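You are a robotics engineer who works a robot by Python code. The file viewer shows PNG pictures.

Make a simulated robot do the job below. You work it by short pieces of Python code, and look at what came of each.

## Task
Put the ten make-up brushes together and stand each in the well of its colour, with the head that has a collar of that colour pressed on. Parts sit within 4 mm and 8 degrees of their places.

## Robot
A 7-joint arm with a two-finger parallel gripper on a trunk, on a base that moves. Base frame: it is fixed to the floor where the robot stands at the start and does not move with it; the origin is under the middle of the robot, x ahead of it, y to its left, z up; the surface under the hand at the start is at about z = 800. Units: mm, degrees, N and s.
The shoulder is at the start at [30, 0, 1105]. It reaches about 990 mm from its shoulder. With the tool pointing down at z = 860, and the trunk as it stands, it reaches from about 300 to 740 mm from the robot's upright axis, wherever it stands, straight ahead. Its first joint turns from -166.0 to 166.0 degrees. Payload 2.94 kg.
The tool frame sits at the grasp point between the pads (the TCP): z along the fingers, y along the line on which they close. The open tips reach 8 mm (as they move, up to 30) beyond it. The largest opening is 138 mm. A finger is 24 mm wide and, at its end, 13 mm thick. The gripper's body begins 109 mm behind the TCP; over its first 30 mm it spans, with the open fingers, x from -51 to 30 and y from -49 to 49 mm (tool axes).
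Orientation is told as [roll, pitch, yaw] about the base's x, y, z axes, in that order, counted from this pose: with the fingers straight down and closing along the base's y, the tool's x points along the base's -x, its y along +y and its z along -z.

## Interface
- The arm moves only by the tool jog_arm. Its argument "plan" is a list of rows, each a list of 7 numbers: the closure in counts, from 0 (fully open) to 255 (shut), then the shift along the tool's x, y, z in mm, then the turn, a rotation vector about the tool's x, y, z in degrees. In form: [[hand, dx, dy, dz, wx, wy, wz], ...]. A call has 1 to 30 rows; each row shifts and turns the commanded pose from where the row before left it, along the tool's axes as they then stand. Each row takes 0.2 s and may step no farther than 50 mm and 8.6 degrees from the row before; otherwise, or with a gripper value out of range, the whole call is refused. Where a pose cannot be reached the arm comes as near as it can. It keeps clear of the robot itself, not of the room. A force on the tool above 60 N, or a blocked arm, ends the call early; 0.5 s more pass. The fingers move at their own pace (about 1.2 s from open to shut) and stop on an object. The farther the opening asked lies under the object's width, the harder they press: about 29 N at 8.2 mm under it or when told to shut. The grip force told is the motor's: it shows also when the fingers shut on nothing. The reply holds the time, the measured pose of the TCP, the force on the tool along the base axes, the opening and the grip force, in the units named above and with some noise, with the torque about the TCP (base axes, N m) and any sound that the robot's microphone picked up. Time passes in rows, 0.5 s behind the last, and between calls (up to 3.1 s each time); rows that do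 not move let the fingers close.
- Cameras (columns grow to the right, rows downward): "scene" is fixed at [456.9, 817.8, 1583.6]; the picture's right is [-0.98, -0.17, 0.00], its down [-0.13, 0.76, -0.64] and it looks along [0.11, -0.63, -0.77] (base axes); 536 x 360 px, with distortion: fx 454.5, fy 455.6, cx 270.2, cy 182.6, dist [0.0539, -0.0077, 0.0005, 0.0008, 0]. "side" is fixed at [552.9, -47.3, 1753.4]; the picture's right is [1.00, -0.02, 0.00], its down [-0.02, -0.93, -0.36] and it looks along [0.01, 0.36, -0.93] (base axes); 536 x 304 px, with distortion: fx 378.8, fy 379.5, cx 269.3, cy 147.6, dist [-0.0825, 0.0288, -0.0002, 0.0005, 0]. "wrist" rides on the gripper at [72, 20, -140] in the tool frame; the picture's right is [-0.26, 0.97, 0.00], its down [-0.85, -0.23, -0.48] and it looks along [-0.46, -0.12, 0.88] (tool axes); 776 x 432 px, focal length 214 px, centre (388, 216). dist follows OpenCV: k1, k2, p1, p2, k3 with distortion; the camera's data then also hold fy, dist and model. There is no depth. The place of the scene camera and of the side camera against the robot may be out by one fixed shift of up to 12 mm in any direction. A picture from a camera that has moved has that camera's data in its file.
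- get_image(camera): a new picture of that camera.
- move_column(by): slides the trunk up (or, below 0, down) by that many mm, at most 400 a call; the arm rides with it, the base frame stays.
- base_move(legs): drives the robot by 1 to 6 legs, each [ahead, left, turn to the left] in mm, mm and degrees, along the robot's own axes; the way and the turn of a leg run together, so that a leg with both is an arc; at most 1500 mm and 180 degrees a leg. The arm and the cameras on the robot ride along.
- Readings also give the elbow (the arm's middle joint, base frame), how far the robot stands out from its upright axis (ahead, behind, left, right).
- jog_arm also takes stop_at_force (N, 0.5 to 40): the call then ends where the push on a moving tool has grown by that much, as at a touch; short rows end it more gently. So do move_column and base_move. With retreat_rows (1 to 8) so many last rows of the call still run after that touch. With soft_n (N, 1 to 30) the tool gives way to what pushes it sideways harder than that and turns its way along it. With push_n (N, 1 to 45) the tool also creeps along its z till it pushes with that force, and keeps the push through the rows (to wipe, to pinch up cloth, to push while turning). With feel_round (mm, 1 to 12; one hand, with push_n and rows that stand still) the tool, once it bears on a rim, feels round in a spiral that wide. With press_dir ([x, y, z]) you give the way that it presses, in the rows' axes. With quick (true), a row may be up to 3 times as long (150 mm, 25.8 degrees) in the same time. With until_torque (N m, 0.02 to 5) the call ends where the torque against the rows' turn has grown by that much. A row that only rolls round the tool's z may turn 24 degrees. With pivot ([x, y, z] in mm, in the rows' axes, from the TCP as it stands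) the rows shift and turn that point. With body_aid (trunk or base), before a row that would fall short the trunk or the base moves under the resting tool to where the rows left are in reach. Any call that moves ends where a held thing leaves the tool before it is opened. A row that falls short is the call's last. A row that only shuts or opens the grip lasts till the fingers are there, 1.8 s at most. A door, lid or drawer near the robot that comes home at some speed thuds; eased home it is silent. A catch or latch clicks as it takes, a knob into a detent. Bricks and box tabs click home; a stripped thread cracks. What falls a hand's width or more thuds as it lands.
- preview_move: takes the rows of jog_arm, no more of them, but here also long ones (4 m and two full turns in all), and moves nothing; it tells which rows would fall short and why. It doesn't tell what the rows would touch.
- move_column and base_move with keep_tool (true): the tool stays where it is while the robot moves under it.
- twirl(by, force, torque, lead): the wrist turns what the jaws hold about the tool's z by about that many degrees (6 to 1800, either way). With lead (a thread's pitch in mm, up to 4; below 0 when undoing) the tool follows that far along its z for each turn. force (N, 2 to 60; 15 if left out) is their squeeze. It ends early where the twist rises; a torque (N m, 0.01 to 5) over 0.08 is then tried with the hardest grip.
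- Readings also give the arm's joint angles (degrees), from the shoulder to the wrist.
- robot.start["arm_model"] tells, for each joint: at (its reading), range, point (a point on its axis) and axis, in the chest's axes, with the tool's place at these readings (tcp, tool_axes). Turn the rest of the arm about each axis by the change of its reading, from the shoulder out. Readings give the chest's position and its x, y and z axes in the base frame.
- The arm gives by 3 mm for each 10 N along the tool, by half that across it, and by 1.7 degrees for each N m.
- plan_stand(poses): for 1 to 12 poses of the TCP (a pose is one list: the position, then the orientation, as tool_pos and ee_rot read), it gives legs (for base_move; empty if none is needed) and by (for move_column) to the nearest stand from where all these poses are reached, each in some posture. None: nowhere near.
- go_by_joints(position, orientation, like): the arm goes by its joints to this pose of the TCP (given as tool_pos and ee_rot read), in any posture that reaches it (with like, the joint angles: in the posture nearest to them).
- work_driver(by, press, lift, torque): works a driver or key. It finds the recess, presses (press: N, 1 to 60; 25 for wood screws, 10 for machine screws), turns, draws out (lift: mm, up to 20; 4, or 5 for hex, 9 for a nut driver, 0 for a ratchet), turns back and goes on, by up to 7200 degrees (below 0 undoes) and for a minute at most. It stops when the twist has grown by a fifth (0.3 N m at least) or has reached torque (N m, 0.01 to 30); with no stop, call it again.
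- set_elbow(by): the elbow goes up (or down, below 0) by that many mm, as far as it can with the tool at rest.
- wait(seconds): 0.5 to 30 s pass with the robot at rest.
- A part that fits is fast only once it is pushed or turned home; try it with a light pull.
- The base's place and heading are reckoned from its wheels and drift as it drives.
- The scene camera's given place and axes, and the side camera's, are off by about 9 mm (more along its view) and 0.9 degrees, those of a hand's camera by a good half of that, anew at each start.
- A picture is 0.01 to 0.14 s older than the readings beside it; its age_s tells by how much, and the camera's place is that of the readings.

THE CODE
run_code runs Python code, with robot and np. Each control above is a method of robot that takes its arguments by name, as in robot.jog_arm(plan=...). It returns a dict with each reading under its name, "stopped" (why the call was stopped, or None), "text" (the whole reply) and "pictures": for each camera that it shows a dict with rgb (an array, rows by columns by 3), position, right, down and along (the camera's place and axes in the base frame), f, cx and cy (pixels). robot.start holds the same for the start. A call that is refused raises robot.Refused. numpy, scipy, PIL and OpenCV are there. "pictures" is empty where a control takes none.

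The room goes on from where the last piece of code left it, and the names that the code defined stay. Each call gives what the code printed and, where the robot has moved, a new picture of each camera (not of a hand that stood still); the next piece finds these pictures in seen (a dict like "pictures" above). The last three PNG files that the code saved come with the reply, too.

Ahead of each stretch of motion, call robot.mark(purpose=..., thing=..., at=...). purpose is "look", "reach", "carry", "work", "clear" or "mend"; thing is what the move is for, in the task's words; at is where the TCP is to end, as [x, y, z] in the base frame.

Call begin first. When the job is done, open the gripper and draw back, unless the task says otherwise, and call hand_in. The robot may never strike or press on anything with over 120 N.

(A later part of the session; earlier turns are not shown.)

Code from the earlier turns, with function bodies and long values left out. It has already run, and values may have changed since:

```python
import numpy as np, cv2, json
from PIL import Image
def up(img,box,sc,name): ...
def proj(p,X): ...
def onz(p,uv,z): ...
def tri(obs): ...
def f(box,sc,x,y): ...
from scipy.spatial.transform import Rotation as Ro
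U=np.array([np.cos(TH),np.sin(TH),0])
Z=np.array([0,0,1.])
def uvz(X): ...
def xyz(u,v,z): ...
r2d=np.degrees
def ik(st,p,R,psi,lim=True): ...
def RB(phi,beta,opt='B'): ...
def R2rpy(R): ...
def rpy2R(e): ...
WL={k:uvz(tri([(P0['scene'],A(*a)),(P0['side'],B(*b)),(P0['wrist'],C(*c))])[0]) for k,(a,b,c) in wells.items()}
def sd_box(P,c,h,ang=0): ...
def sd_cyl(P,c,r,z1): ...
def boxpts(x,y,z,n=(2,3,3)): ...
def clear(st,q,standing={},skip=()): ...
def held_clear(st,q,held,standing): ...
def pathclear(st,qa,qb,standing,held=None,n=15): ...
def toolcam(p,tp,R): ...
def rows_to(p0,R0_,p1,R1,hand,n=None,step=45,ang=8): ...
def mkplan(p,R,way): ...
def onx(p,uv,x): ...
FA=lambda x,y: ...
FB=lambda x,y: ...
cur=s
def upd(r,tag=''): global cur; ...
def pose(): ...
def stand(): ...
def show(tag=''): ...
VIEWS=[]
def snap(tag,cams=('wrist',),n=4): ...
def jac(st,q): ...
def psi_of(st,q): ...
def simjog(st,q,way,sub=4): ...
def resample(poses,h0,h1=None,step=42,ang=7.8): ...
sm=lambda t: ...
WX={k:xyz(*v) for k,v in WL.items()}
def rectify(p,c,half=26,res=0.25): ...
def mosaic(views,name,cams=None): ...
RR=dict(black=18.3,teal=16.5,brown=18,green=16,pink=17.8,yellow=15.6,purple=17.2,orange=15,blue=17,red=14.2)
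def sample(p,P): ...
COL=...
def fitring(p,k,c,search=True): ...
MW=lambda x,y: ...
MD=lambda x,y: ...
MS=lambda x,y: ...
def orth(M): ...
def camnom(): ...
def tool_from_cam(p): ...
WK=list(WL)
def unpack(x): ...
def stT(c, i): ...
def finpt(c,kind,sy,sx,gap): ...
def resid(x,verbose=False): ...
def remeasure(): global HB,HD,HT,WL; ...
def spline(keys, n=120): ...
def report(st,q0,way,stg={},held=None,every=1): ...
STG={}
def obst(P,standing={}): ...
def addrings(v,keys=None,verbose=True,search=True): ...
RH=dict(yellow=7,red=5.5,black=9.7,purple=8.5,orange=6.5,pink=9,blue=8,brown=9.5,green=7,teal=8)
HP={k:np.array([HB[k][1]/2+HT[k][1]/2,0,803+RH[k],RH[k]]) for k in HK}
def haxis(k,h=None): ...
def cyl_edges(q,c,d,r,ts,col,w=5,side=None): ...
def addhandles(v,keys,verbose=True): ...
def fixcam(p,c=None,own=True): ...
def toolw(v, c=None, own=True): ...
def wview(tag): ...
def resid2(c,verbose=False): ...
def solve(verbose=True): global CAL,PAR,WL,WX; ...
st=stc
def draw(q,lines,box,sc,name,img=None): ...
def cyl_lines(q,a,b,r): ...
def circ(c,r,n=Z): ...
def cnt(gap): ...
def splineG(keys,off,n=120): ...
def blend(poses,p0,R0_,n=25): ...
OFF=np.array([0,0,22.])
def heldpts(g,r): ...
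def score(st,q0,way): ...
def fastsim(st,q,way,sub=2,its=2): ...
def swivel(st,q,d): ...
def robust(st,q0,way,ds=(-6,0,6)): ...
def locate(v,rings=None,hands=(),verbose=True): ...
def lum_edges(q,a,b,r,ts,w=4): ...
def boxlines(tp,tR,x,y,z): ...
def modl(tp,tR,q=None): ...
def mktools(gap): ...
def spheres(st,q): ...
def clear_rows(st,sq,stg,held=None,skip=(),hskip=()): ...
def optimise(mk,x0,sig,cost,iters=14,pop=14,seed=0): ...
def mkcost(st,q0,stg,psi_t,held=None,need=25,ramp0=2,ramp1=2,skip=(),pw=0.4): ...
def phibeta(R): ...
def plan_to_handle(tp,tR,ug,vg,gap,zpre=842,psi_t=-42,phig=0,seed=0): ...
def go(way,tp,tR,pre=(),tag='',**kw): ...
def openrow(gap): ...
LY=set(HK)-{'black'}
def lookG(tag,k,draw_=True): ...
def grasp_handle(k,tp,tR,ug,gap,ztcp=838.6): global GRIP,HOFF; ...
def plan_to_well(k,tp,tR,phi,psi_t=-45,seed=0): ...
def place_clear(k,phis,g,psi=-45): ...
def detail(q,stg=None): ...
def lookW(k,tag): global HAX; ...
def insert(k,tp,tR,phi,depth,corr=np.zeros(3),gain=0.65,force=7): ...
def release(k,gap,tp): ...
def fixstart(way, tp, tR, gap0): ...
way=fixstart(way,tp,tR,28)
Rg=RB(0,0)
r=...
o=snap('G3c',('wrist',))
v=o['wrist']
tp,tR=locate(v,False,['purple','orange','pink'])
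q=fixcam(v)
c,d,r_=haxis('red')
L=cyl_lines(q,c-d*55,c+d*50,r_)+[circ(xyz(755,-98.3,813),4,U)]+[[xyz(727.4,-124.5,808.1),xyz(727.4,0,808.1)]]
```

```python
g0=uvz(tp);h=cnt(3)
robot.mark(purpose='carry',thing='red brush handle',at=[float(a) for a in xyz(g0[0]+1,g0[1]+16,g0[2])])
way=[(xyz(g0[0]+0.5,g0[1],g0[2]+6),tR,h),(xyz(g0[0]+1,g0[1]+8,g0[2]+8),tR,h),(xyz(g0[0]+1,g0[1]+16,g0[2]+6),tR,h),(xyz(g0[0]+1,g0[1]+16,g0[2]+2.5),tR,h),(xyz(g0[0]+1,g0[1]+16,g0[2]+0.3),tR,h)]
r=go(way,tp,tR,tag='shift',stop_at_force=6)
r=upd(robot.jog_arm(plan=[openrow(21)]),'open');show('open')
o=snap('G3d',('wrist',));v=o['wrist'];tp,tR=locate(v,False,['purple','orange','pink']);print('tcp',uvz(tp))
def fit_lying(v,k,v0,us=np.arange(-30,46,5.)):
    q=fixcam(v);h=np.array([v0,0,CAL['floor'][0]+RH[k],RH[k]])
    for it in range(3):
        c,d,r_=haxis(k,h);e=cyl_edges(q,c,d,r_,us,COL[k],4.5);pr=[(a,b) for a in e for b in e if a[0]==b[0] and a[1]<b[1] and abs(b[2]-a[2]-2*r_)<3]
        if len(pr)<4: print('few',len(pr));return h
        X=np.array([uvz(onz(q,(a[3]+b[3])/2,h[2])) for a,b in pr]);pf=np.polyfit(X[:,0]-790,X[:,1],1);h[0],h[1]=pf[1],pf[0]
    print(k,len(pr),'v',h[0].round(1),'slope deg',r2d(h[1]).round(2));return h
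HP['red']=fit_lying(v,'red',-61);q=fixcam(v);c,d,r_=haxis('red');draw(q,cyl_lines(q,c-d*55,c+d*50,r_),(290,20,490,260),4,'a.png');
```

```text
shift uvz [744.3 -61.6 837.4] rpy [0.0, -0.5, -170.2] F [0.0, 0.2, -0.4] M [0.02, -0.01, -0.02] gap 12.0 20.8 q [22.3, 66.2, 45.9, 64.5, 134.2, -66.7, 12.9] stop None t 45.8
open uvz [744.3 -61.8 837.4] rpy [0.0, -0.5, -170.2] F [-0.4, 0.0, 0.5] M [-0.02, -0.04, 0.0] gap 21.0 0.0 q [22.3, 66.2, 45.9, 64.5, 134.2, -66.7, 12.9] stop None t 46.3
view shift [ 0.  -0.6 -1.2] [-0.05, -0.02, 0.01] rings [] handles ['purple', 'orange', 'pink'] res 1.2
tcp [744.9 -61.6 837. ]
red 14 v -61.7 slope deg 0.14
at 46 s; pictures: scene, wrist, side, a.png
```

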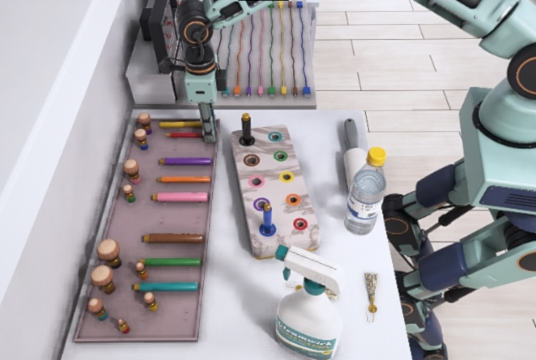

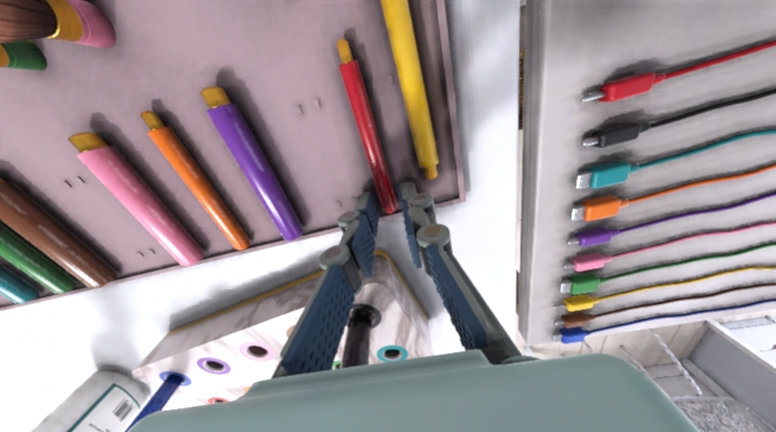

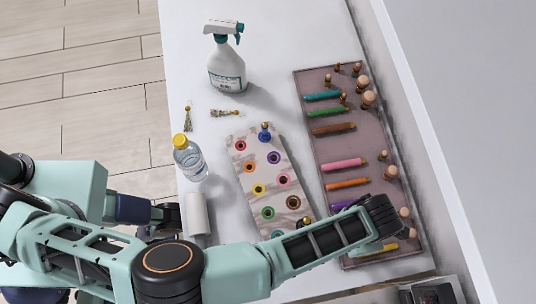

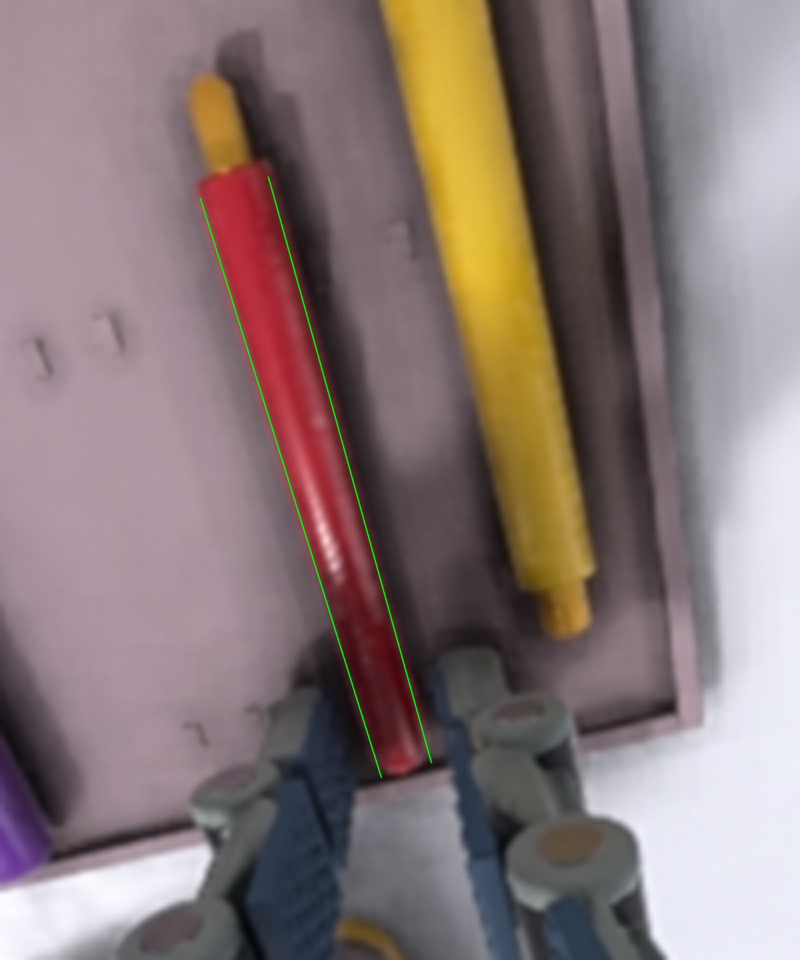

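```python
def grip_here(k):
    global HOFF,GRIP
    r=upd(robot.jog_arm(plan=[openrow(max(0,2*RH[k]-10))]),'grip');show('grip');LY.discard(k)
    o=snap('C'+k,('wrist',));tp,tR=locate(o['wrist'],False,[h for h in LY if abs(HP[h][0]-HP[k][0])<210 and h!='yellow'])
    g=uvz(tp)[0]-735;HOFF=np.array([0,0,tp[2]-HP[k][2]]);GRIP=g;r_=RH[k]
    print('tcp',uvz(tp),'g',g.round(1),'handle at tool z',HOFF[2].round(1),Ro.from_matrix(RB(0,0).T@tR).as_rotvec(degrees=True))
    q=fixcam(o['wrist']);a=tp+tR@(HOFF+[-g,0,0]);b=tp+tR@(HOFF+[105-g,0,0]);draw(q,cyl_lines(q,a,b,r_)+[circ(b,r_,tR[:,0])],(290,120,490,310),4,'a.png')
    return tp,tR
RH['red']=5.7;Rg=RB(0,0)
robot.mark(purpose='reach',thing='red brush handle',at=[float(a) for a in xyz(817,-61.6,838)])
r=go([(xyz(u,-61.4,z),Rg,cnt(20)) for u,z in ((756,842),(780,843),(802,843),(814,841),(817,838.5))],tp,tR,tag='slide')
print(psi_of(st,np.array(cur['joint angles'])))
tp,tR=grip_here('red');TOOLS=mktools(13)
place_clear('red',(52,58,64,70),GRIP)
```

```text
slide uvz [814.5 -59.6 841.4] rpy [-0.2, 0.0, -170.2] F [-0.9, 0.4, 0.8] M [0.01, 0.0, 0.04] gap 19.7 0.1 q [8.9, 79.8, 46.1, 27.8, 134.3, -80.7, 1.2] stop None t 47.7
-45.16996627793018
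grip uvz [814.6 -59.6 841.6] rpy [-0.2, 0.0, -170.1] F [-0.2, 0.8, 0.7] M [-0.01, -0.01, 0.0] gap 10.1 29.0 q [9.0, 79.7, 46.1, 28.0, 134.2, -80.7, 1.2] stop None t 48.5
view shift [ 0.  -0.2 -0.7] [-0.03, -0.01, 0.0] rings [] handles ['orange', 'pink', 'purple'] res 1.6
tcp [816.7 -59.4 839.9] g 81.7 handle at tool z 28.3 [ 0.   0.2 -0. ]
52 15:13 roller/tool | 20:8 roller/tool | 25:3 roller/tool | 30:-2 roller/tool | 38:-10 roller/tool q4 136.0
58 15:13 roller/tool | 20:8 roller/tool | 25:3 roller/tool | 30:-2 roller/tool | 38:-3 roller/tool q4 132.0
64 15:19 roller/tool | 20:16 roller/tool | 25:14 roller/tool | 30:14 roller/tool | 38:9 roller/tool q4 127.0
70 15:31 holder/tool | 20:28 holder/tool | 25:23 holder/tool | 30:18 holder/tool | 38:10 holder/tool q4 122.0
at 49 s; pictures: scene, wrist, side, a.png
```

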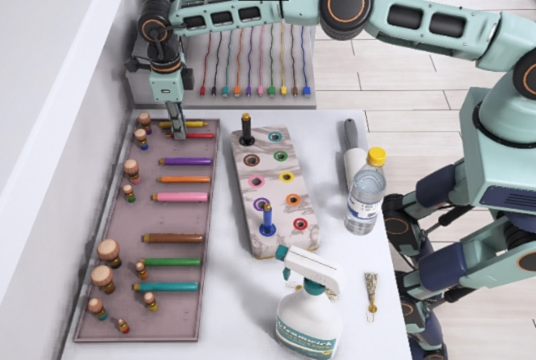

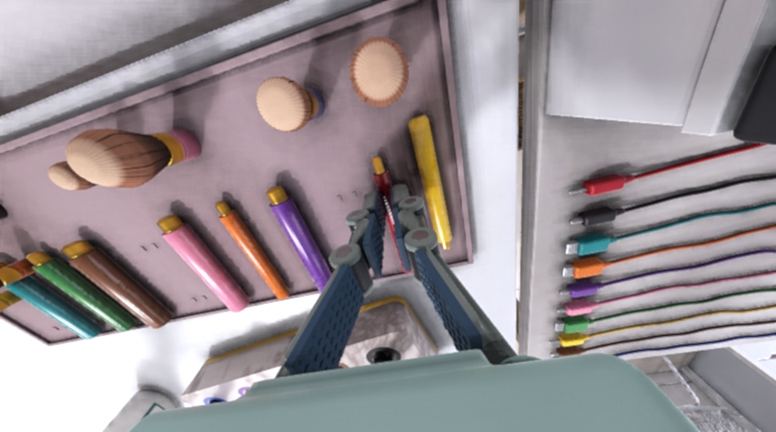

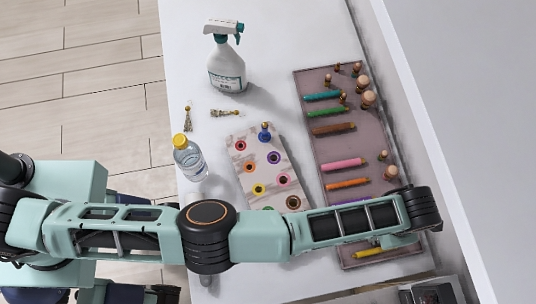

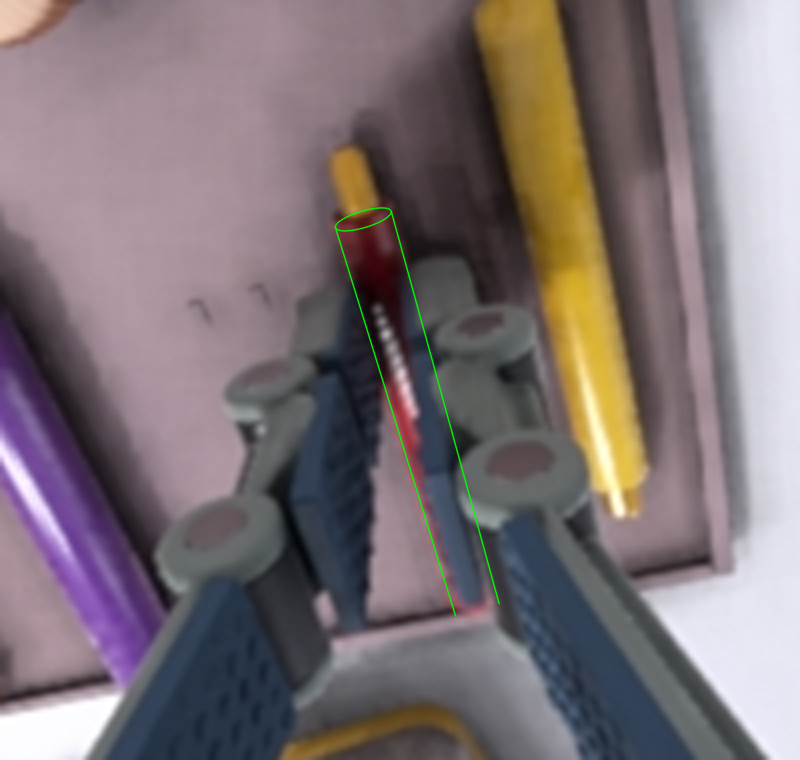

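```python
robot.mark(purpose='mend',thing='red brush handle',at=[float(a) for a in tp-Z*2.5])
r=upd(robot.jog_arm(plan=[openrow(17)]),'open')
r=upd(robot.jog_arm(plan=[[cnt(17),0,0,1.3,0,0,0],[cnt(17),0,0,1.2,0,0,0]],stop_at_force=5),'down');show('down')
tp,tR=grip_here('red')
```

```text
down uvz [814.7 -60.7 836.4] rpy [-0.2, 0.0, -170.2] F [0.2, 0.2, -0.6] M [0.02, -0.03, 0.03] gap 16.7 0.0 q [9.0, 80.0, 46.1, 28.0, 134.1, -80.3, 1.2] stop None t 49.9
grip uvz [814.9 -60.5 836.4] rpy [-0.2, 0.0, -170.1] F [-0.5, -0.3, -0.2] M [-0.02, 0.0, -0.04] gap 12.0 29.0 q [9.0, 80.1, 46.1, 27.9, 134.1, -80.3, 1.2] stop None t 50.7
view shift [-0.  -0.5 -1. ] [-0.05, -0.02, 0.01] rings [] handles ['orange', 'pink', 'purple'] res 1.6
tcp [815.6 -60.7 835.9] g 80.6 handle at tool z 24.3 [-0.   0.1 -0. ]
at 51 s; pictures: scene, wrist, side, a.png
```

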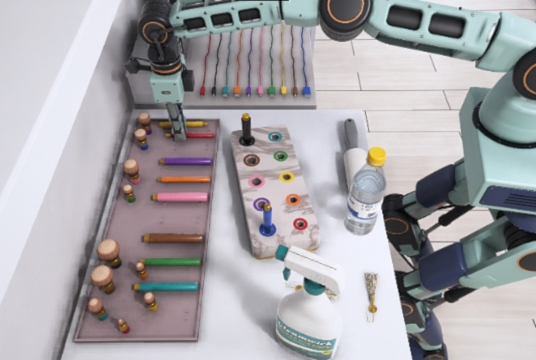

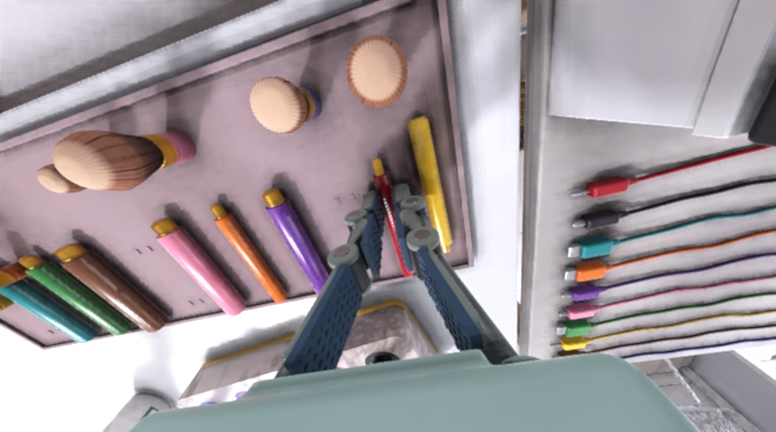

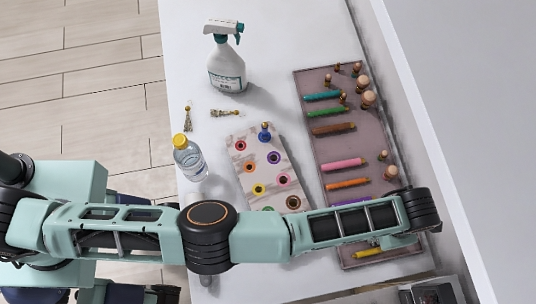

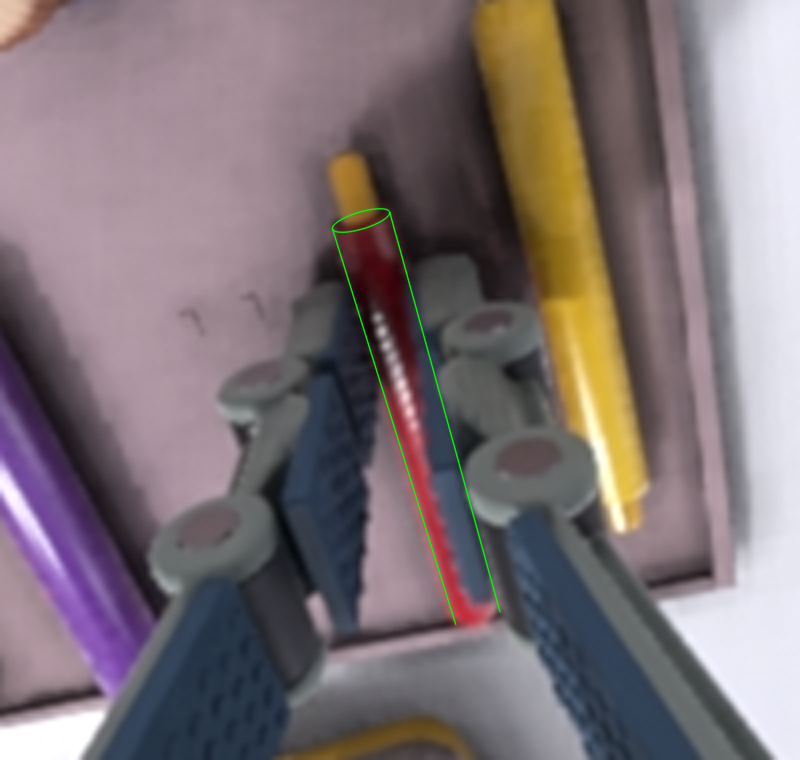

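```python
EST=[tp.copy(),tR.copy()]
def integ(p,R,pl):
    for row in pl: p=p+R@np.array(row[1:4]);R=R@Ro.from_rotvec(row[4:7],degrees=True).as_matrix()
    return p,R
def fuse(tp,tR,w):
    d=tp-EST[0];dr=Ro.from_matrix(tR@EST[1].T).as_rotvec();print('   meas-est',uvz(d),r2d(uvz(dr)))
    EST[0]=EST[0]+w*d;EST[1]=Ro.from_rotvec(dr*max(w*0.8,0.35) if w<1 else dr).as_matrix()@EST[1];return EST[0].copy(),EST[1].copy()
_go=go
def go(way,tp=None,tR=None,pre=(),tag='',**kw):
    r=_go(way,EST[0],EST[1],pre,tag,**kw)
    if r is not None:
        if r['stopped']: EST[0],EST[1]=pose();print('   (stopped; estimate reset to reading)')
        else: EST[0],EST[1]=way[-1][0].copy(),way[-1][1].copy()
    return r
for phi in (64,67,70):
    R=RB(phi,90);print(phi,detail(ik(st,WX['red']+Z*(GRIP-34)-R@HOFF,R,-45,False)[0]))
way=plan_to_well('red',tp,tR,67)
```

```text
64 [(11.0, 'roller', 'tool'), (14.8, 'holder', 'tool'), (37.4, 'bottle', 'tool'), (39.2, 's_blue', 'tool')]
67 [(13.0, 'holder', 'tool'), (14.0, 'roller', 'tool'), (38.7, 's_blue', 'tool'), (40.0, 'table', 'tool')]
70 [(13.0, 'holder', 'tool'), (14.0, 'roller', 'tool'), (38.3, 's_blue', 'tool'), (40.0, 'table', 'tool')]
cost 65.8 [  4.2  18.6  -0.   14.9   3.4 -13.7  -4.   45.6 -10.8]
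0 [811.8 -60.4 870.3] w [ 799.  -60. 1142.] [ 13.  73.  47.  39. 134. -76.   5.] psi -44 dq 12.0 34 tray/tool (30.8, 'tray') err 0.0
2 [782.1 -26.4 913.7] w [ 714.  -32. 1177.] [ 25.  57.  50.  75. 132. -54.  15.] psi -40 dq 15.0 55 cab/fore (28.3, 'holder') err 0.0
4 [748.8  14.3 936. ] w [ 632.   -9. 1181.] [ 33.  46.  53.  97. 127. -34.  21.] psi -36 dq 10.0 72 s_black/tool (26.6, 's_black') err 0.0
6 [713.6  45.5 953.4] w [ 559.   -6. 1171.] [ 39.  38.  53. 113. 121. -14.  25.] psi -29 dq 10.0 58 s_black/tool (29.7, 's_black') err 0.0
8 [676.7  67.5 968.7] w [ 500.  -22. 1155.] [ 44.  32.  51. 124. 116.   6.  23.] psi -25 dq 9.0 61 s_black/tool (43.8, 'holder') err 0.0
10 [640.3  87.1 979. ] w [ 458.  -46. 1131.] [ 52.  33.  53. 131. 110.  21.  17.] psi -26 dq 7.0 78 s_black/tool (49.5, 'holder') err 0.0
12 [606.  110.3 981.1] w [ 431.  -65. 1094.] [ 57.  39.  52. 135. 101.  32.  11.] psi -30 dq 5.0 91 s_blue/tool (49.1, 'holder') err 0.0
14 [574.3 140.8 971.4] w [ 419.  -72. 1040.] [ 57.  49.  49. 136.  91.  40.   5.] psi -36 dq 6.0 65 s_blue/tool (39.0, 'holder') err 0.0
16 [544.3 177.2 950.6] w [420. -63. 974.] [ 53.  62.  44. 133.  80.  47.   1.] psi -42 dq 6.0 42 s_blue/tool (20.2, 'holder') err 0.0
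17 [529.8 197.2 937. ] w [424. -53. 937.] [ 51.  69.  42. 130.  74.  50.   0.] psi -44 dq 7.0 39 s_blue/tool (8.3, 'holder') err 0.0
at 51 s; pictures: none, as the robot has not moved
```

```python
def lookW(k,tag):
    global CORR
    o=snap(tag,('wrist','scene','side'));v=o['wrist'];tp,tR=locate(v,[a for a in WK if a not in STG],(),False)
    print('rings',list(v['obs']),'shift',uvz(CAL['v_'+tag][:3]))
    a=tp+tR@(HOFF+[-GRIP,0,0]);b=tp+tR@(HOFF+[105-GRIP,0,0]);d=tR[:,0];r_=RH[k];ims=[];Aq=[];bq=[]
    print('butt model',uvz(a),'well',WL[k],'axis',uvz(d)*100)
    for c_,hw,sc in(('wrist',80,4),('scene',40,8)):
        q=fixcam(o[c_]);ts=np.r_[np.arange(18,50,4.)] if c_=='scene' else np.r_[np.arange(16,45,4.),96,99,102]
        e=cyl_edges(q,a,d,r_,ts,COL[k],4);dr=np.cross(d,a-q['position']);dr/=np.linalg.norm(dr)
        lo=[float(round(sx-sg*r_,1)) for t,sg,sx,_ in e if sg<0];hi=[float(round(sx-sg*r_,1)) for t,sg,sx,_ in e if sg>0];print(c_,'dir',uvz(dr),lo,hi)
        if c_=='scene' and len(lo)>2 and len(hi)>2: Aq.append(dr[:2]/0.4);bq.append((np.median(lo)+np.median(hi))/2/0.4)
        c0=proj(q,WX[k]+Z*52)[0].astype(int);ims.append(draw(q,cyl_lines(q,a,b,r_)+[circ(b,r_),circ(WX[k],RR[k])],(c0[0]-hw,c0[1]-hw,c0[0]+hw,c0[1]+hw),sc,None))
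    Aq+=[tR[:2,1]/0.35,tR[:2,2]/0.9];bq+=[0,0];CORR=np.r_[np.linalg.lstsq(np.array(Aq),np.array(bq),rcond=None)[0],0];print('in-hand correction',uvz(CORR))
    Image.fromarray(np.hstack(ims)).save('a.png');fuse(tp,tR,0.3);return tp,tR
robot.mark(purpose='carry',thing='red brush handle',at=[float(a) for a in way[-1][0]-Z*46])
r=go(way,tag='H3');tp,tR=lookW('red','H3')
```

```text
H3 uvz [532.4 197.  939. ] rpy [-91.3, 89.8, 165.5] F [0.8, 0.1, 0.0] M [-0.04, 0.01, 0.02] gap 11.6 29.3 q [52.3, 70.1, 43.4, 129.9, 73.6, 47.9, 0.9] stop None t 54.8
rings ['pink', 'purple', 'red'] shift [-0.4  0.9 -0.6]
butt model [540.9 220.7 857.9] well [539.3 219.6 844.3] axis [  0.   -0.3 100. ]
wrist dir [-1.   0.3  0. ] [0.9, 0.7, 0.7] [-0.1, -0.0, -0.2]
scene dir [ 1.  -0.1 -0. ] [0.5, 0.5, 0.5, 0.7, 0.8, 0.7, 0.7, 0.6] [-0.2, -0.2, -0.1, -0.2, -0.3, -0.3, -0.4, -0.7]
in-hand correction [0.1 0.1 0. ]
   meas-est [1.5 1.  1.5] [ 0.2  0.  -0.2]
at 55 s; pictures: scene, wrist, side, a.png
```

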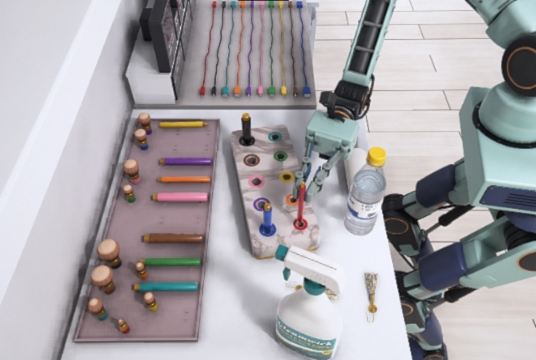

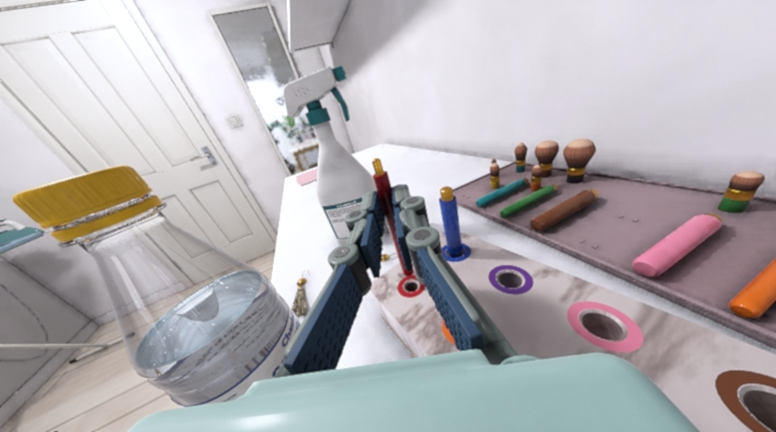

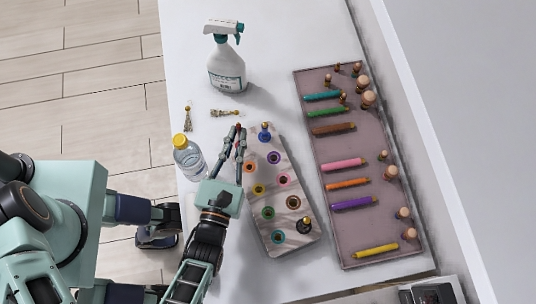

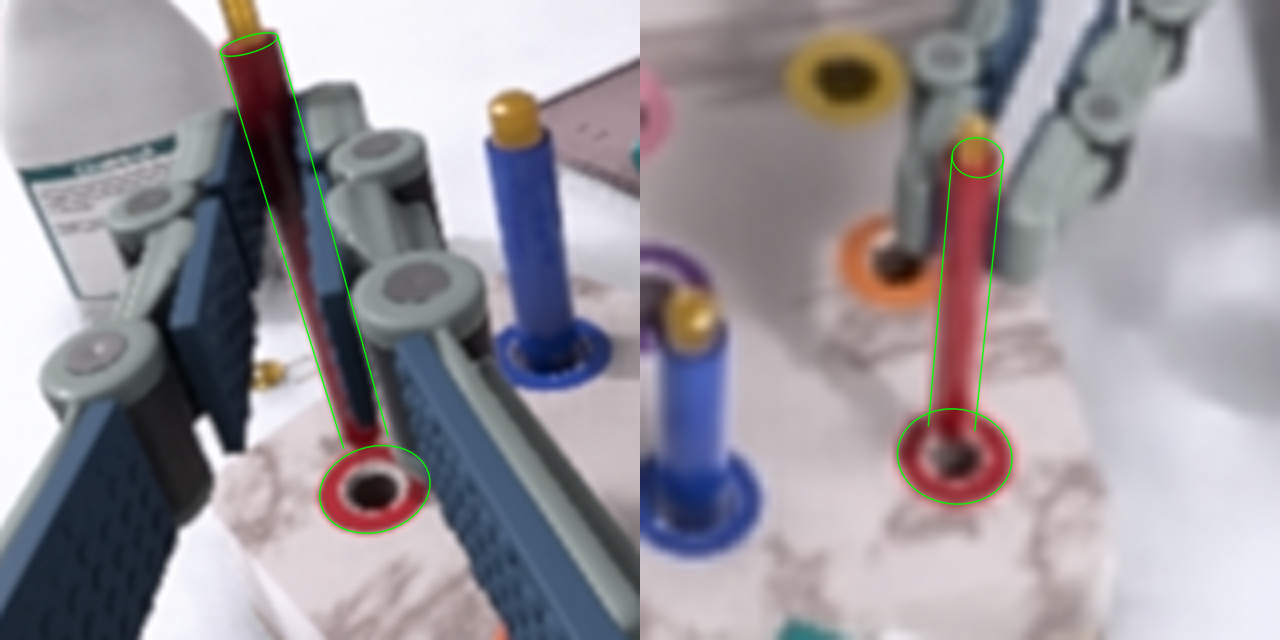

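```python
def buttview(k,tag,tp,tR,name='a.png'):
    ims=[];a=tp+tR@(HOFF+[-GRIP,0,0]);b=tp+tR@(HOFF+[105-GRIP,0,0]);d=tR[:,0];r_=RH[k]
    for c_,hw,sc in(('wrist',20,14),('scene',14,20),('side',20,14)):
        q=fixcam([v for v in VIEWS if v['tag']==tag and v['cam']==c_][0]);c0=proj(q,a if c_!='side' else (a+b)/2)[0].astype(int)
        ims.append(draw(q,[circ(a+d*0.3,r_-2.2,d),circ(a+d*3.5,r_-0.2,d),circ(b,r_,d),[b+d*12]],(c0[0]-hw,c0[1]-hw,c0[0]+hw,c0[1]+hw),sc,None))
    Image.fromarray(np.hstack(ims)).save(name)
buttview('red','H3',tp,tR)
```

```text
at 55 s; pictures: a.png
```

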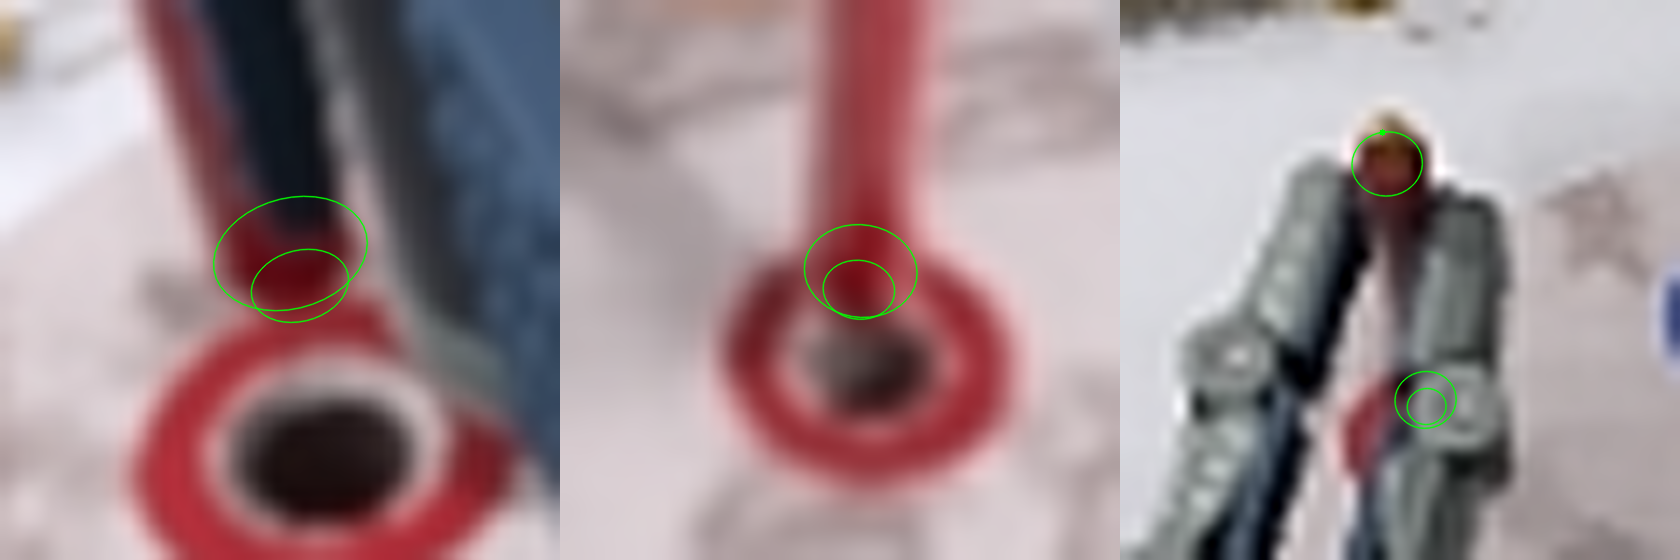

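```python
def insert(k,phi,depth,force=7):
    Rw=RB(phi,90);bo=HOFF+[-GRIP,0,0];z0=(EST[0]+EST[1]@bo)[2];z1=WX[k][2]-depth
    zs=[z0-4]+list(np.linspace(z0-4,z1,int(np.ceil((z0-4-z1)/9))+1)[1:])
    way=[(np.r_[WX[k][:2],z]-CORR-Rw@bo,Rw,cnt(max(0,2*RH[k]-10))) for z in zs]
    r=go(way,tag='ins',stop_at_force=force)
    o=snap('I'+k,('wrist',));tp,tR=locate(o['wrist'],[a for a in WK if a not in STG and a!=k],(),False)
    print('butt',uvz(tp+tR@bo),'well',WL[k]);up(o['wrist']['rgb'],(290,130,490,330),3,'a.png');fuse(tp,tR,1 if r['stopped'] else 0.65);return r,uvz(tp+tR@bo)[2]
r,zb=insert('red',67,34)
if not r['stopped'] and zb<815 and np.linalg.norm(r['wrist_force'])<4:
    release('red',24,EST[0]);TOOLS=mktools(26)
    way=fixstart(plan_to_handle(*EST,820,26.8,31),*EST,24);report(st,np.array(cur['joint angles']),way,STG,None,2);print(robust(st,np.array(cur['joint angles']),way,(-2,0,2)))
```

```text
ins uvz [529.9 197.5 920.5] rpy [-56.5, 89.6, -159.7] F [-0.5, -1.2, 0.9] M [-0.05, 0.04, 0.01] gap 12.1 29.1 q [51.5, 72.5, 41.6, 128.5, 72.7, 48.0, -0.4] stop stopped in row 4: the force on the tool changed by as much as was asked; the commanded pose now lies on the row's line, as far along as the tool got t 56.5
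   (stopped; estimate reset to reading)
butt [539.8 220.5 839.7] well [539.3 219.6 844.3]
   meas-est [ 0.5  0.7 -0.1] [ 0.1 -0.2 -0.2]
at 57 s; pictures: scene, wrist, side, a.png
```

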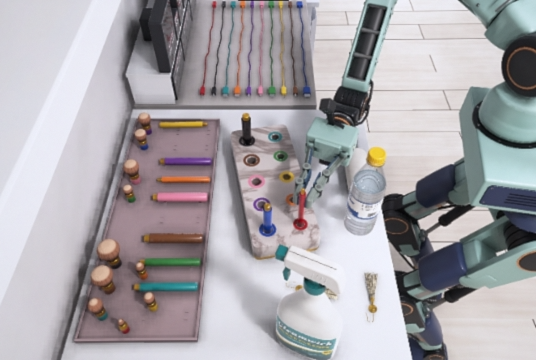

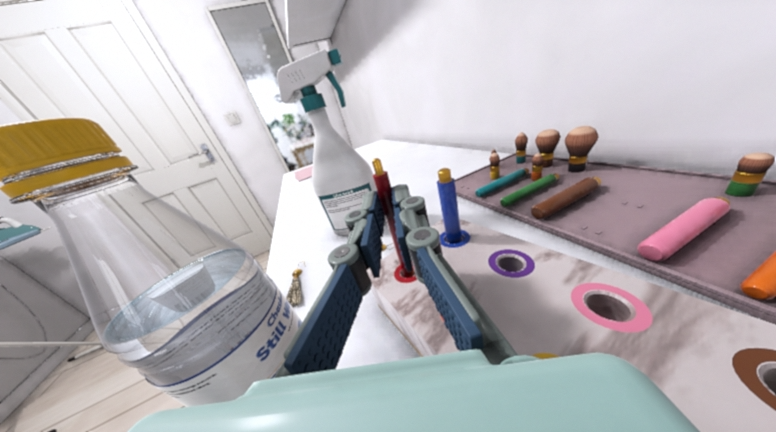

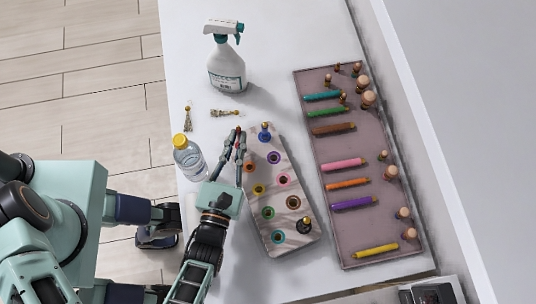

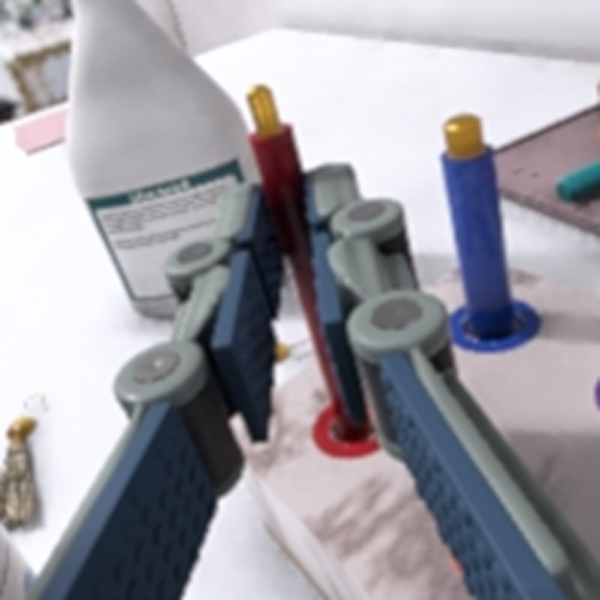

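```python
Rw=RB(67,90);bo=HOFF+[-GRIP,0,0];c=WX['red']+xyz(-0.2,-0.6,0)
way=[(np.r_[c[:2],z]-Rw@bo,Rw,cnt(1.4)) for z in (840,836,830,823,816,810.5)]
r=go(way,tag='ins',stop_at_force=9)
o=snap('Ired2',('wrist',));tp,tR=locate(o['wrist'],['pink','purple'],(),False);zb=(tp+tR@bo)[2]
print('butt',uvz(tp+tR@bo));up(o['wrist']['rgb'],(290,130,490,330),3,'a.png');fuse(tp,tR,1 if r['stopped'] else 0.65);
```

```text
ins uvz [529.3 196.6 892.4] rpy [118.5, 89.8, 15.7] F [0.6, 0.3, -0.3] M [0.0, 0.02, 0.0] gap 12.1 28.8 q [50.1, 76.4, 38.8, 125.1, 70.1, 49.1, -1.4] stop None t 58.3
butt [539.8 219.1 811.9]
   meas-est [ 0.3 -0.1  1.3] [ 0.2 -0.3  0.2]
at 58 s; pictures: scene, wrist, side, a.png
```

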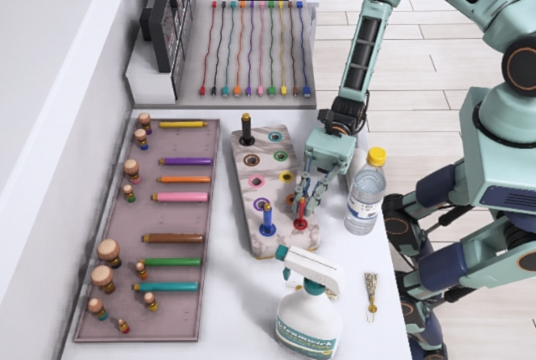

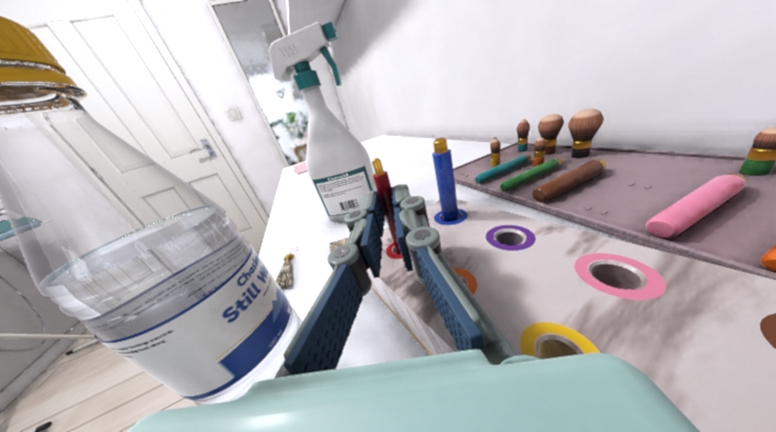

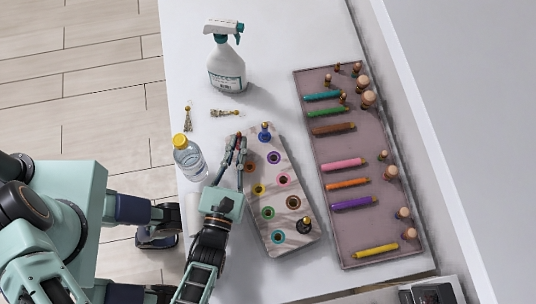

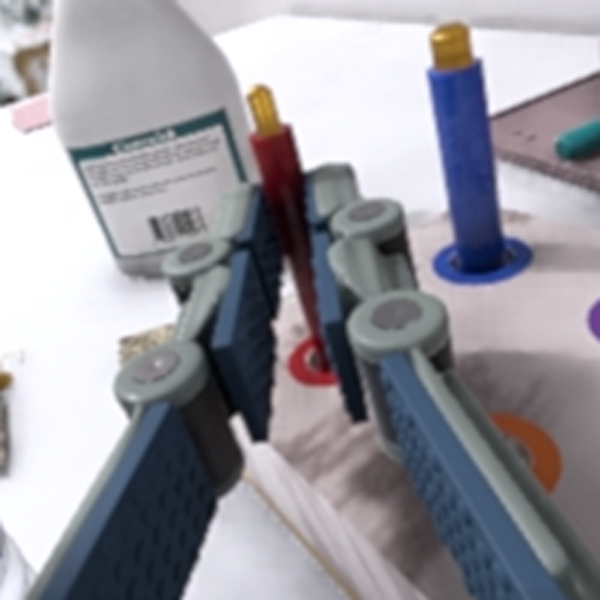

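```python
def next_handle(kprev,gapprev,k,ug,gap,psi_t=-42):
    if kprev: release(kprev,gapprev,EST[0])
    global TOOLS
    TOOLS=mktools(max(gapprev,26));q0=np.array(cur['joint angles'])
    way=fixstart(plan_to_handle(*EST,ug,HP[k][0],gap,psi_t=psi_t),*EST,gapprev);sq=report(st,q0,way,STG,None,3);rb=robust(st,q0,way,(-2,0,2));d,_=clear_rows(st,sq,STG);print(rb,d.round())
    if max(a[0] for a in rb)>22 or d[4:].min()<14 or d.min()<1.5 or max(abs(a[1]-psi_t) for a in rb)>15: print('CHECK');return way
    robot.mark(purpose='reach',thing=k+' brush handle',at=[float(a) for a in xyz(ug,HP[k][0],838)])
    r=go(way,tag='G'+k);tp,tR=lookG('G'+k,k);fuse(tp,tR,0.3)
way=next_handle('red',24,'purple',821,31)
```

```text
open uvz [529.2 196.5 892.4] rpy [109.1, 89.7, 6.4] F [0.5, 0.0, -0.4] M [0.0, -0.02, -0.02] gap 23.6 0.0 q [50.1, 76.3, 38.8, 125.2, 70.1, 49.1, -1.4] stop None t 58.8
[]
cost 63.9 [  3.2   3.2 -14.5  50.1   3.2  -1.9 -10.1  19. ]
0 [529.8 196.5 919. ] w [424. -54. 918.] [ 51.  73.  41. 128.  72.  49.  -0.] psi -47 dq 4.0 7 s_red/tool  err 0.0
3 [563.1 173.3 954.3] w [ 431.  -59. 1005.] [ 54.  58.  48. 133.  84.  40.   4.] psi -41 dq 7.0 17 s_red/tool  err 0.0
6 [624.1 141.4 963.1] w [ 461.  -38. 1086.] [ 51.  44.  54. 131. 104.  25.   9.] psi -34 dq 6.0 54 s_blue/tool  err 0.0
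9 [678.7 107.8 958.2] w [ 510.   -4. 1140.] [ 41.  36.  52. 123. 118.   7.  16.] psi -28 dq 7.0 82 s_black/tool  err 0.0
12 [731.5  75.7 944.4] w [ 593.   26. 1173.] [ 32.  41.  51. 106. 126. -21.  21.] psi -31 dq 10.0 80 s_black/tool  err 0.0
15 [782.2  45.4 926.2] w [ 706.   36. 1187.] [ 19.  53.  48.  78. 134. -51.  19.] psi -37 dq 11.0 46 cab/fore  err 0.0
18 [821.   26.8 864. ] w [ 821.   27. 1136.] [  2.  77.  44.  29. 137. -82.   8.] psi -43 dq 18.0 28 tray/tool  err 0.0
[(7, -41, -81, 139, 71), (7, -42, -82, 137, 72), (7, -44, -82, 135, 73)] [ 7. 12. 10. 17. 38. 41. 54. 71. 86. 82. 78. 77. 80. 85. 67. 46. 40. 49. 28.]
Gpurple uvz [821.9  28.2 864.7] rpy [-0.1, 0.0, -169.5] F [-0.6, 0.1, -0.1] M [0.02, -0.03, -0.04] gap 30.9 0.1 q [2.0, 77.8, 46.3, 28.4, 134.7, -82.4, 8.1] stop None t 63.2
view shift [-0.2 -2.  -0.9] [-0.05, -0.03, 0.03] rings [] handles ['pink'] res 2.2
grip pt [821.7  26.6 841.8] handle v 26.8 [ 0.1  0.  -0.4] psi -45
   meas-est [ 0.7 -0.2 -0.2] [ 0.1 -0.   0.4]
at 63 s; pictures: scene, wrist, side, b.png, a.png
```

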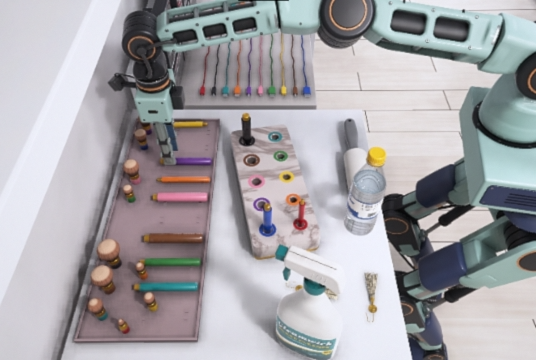

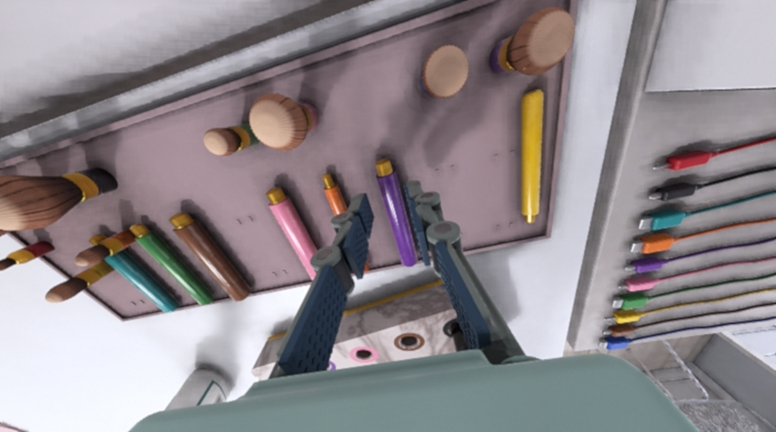

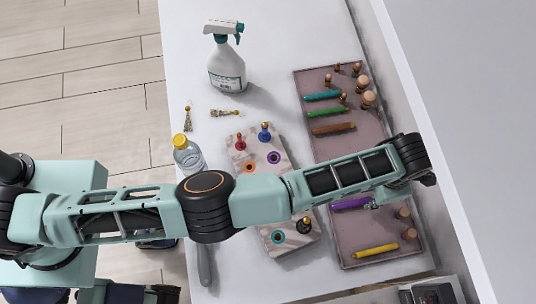

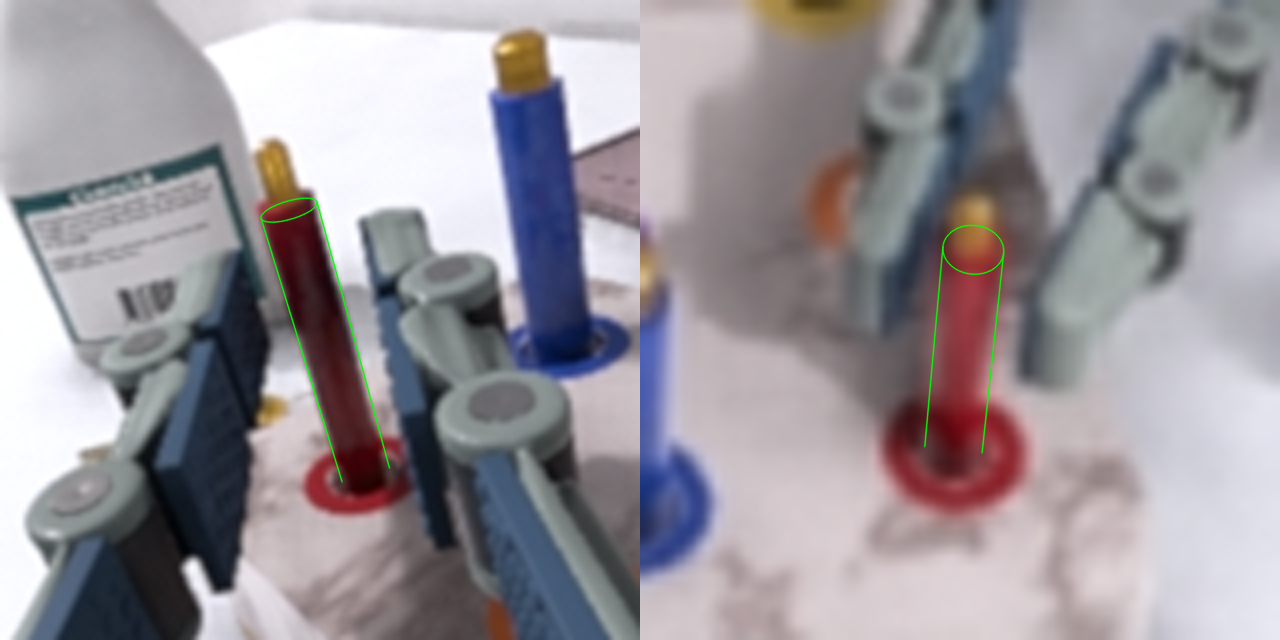

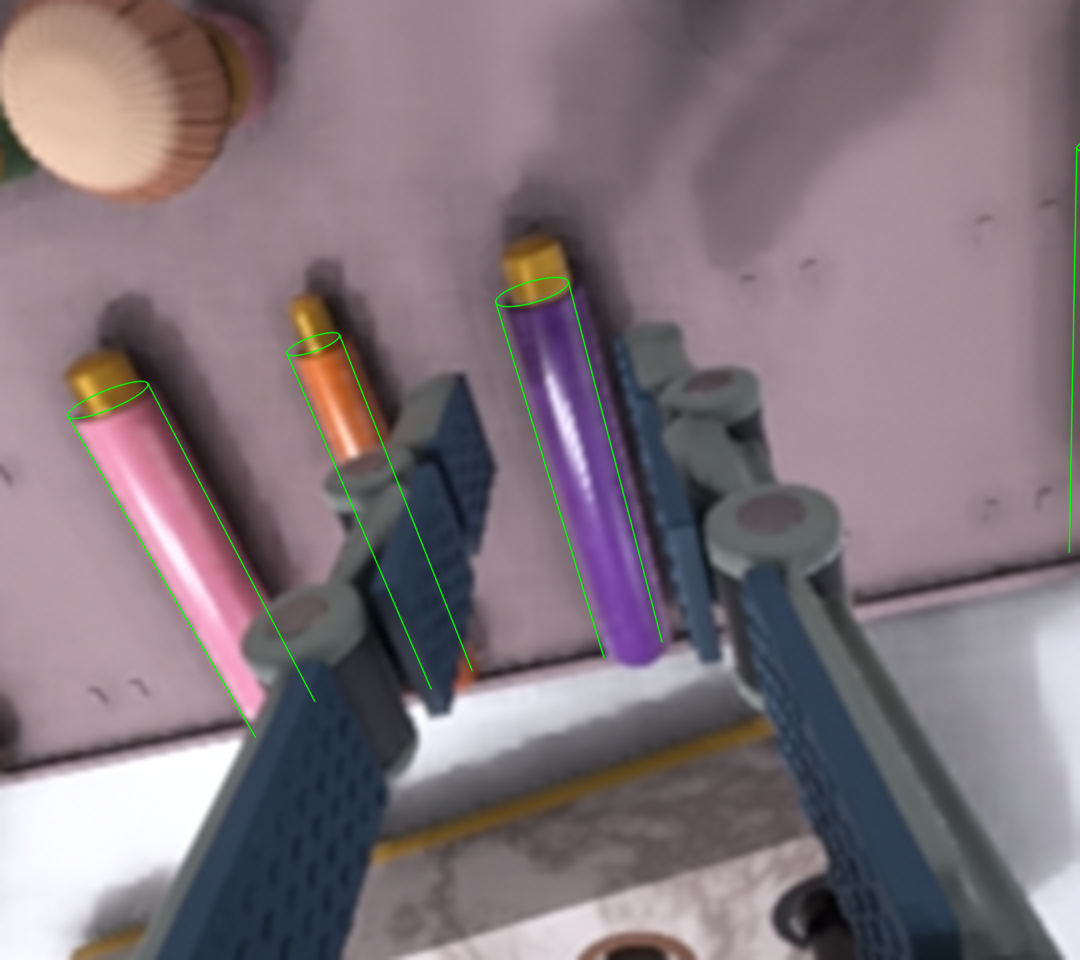

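```python
def grip_here(k):
    global HOFF,GRIP
    r=upd(robot.jog_arm(plan=[openrow(max(0,2*RH[k]-10))]),'grip');show('grip');LY.discard(k)
    o=snap('C'+k,('wrist',));tp,tR=locate(o['wrist'],False,[h for h in LY if abs(HP[h][0]-HP[k][0])<280 and h!='yellow'])
    g=uvz(tp)[0]-735;HOFF=np.array([0,0,tp[2]-HP[k][2]]);GRIP=g;r_=RH[k]
    print('tcp',uvz(tp),'g',g.round(1),'handle at tool z',HOFF[2].round(1),Ro.from_matrix(RB(0,0).T@tR).as_rotvec(degrees=True));fuse(tp,tR,0.6)
    q=fixcam(o['wrist']);a=tp+tR@(HOFF+[-g,0,0]);b=tp+tR@(HOFF+[105-g,0,0]);draw(q,cyl_lines(q,a,b,r_)+[circ(b,r_,tR[:,0])],(290,120,490,310),4,'a.png')
    return tp,tR
def grasp_handle(k,ug,gap,ztcp=837,dv=0):
    v=HP[k][0]+dv;Rg=RB(0,0);z0=EST[0][2]
    r=go([(xyz(ug,v,z0-(z0-ztcp)*a),Rg,cnt(gap)) for a in(0.4,0.75,1)],tag='down',stop_at_force=6)
    if r is None or r['stopped']: return None
    return grip_here(k)
tp,tR=grasp_handle('purple',821,31,837.3,-0.5);TOOLS=mktools(18)
place_clear('purple',(28,34,40,46,52),GRIP)
```

```text
down uvz [821.3  27.5 837.6] rpy [0.0, 0.2, -169.7] F [-0.4, 0.1, -0.6] M [-0.02, 0.02, -0.02] gap 30.9 0.0 q [2.7, 79.2, 46.1, 30.5, 133.9, -79.3, 8.9] stop None t 64.7
grip uvz [821.2  27.3 837.6] rpy [0.1, 0.2, -170.2] F [-0.4, 0.1, 0.2] M [0.01, 0.01, 0.01] gap 18.0 29.2 q [2.7, 79.2, 46.1, 30.6, 134.0, -79.2, 9.5] stop None t 65.5
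view shift [ 0.  -0.5 -1.1] [-0.02, -0.03, 0.02] rings [] handles ['orange', 'pink', 'green', 'brown'] res 1.9
tcp [822.2  26.2 836. ] g 87.2 handle at tool z 21.5 [-0.2  0.2  0.2]
   meas-est [ 1.2 -0.2 -1.3] [-0.2 -0.2 -0.2]
28 15:22 roller/wrist | 20:17 roller/wrist | 25:12 roller/wrist | 30:8 roller/wrist | 38:0 roller/wrist q4 138.0
34 15:24 roller/wrist | 20:19 roller/wrist | 25:14 roller/wrist | 30:10 roller/wrist | 38:2 roller/wrist q4 135.0
40 15:23 holder/tool | 20:20 holder/tool | 25:17 holder/tool | 30:16 holder/tool | 38:12 roller/tool q4 132.0
46 15:19 holder/tool | 20:14 holder/tool | 25:10 holder/tool | 30:7 holder/tool | 38:6 holder/tool q4 128.0
52 15:18 holder/tool | 20:13 holder/tool | 25:8 holder/tool | 30:3 holder/tool | 38:-4 holder/tool q4 123.0
at 66 s; pictures: scene, wrist, side, a.png
```

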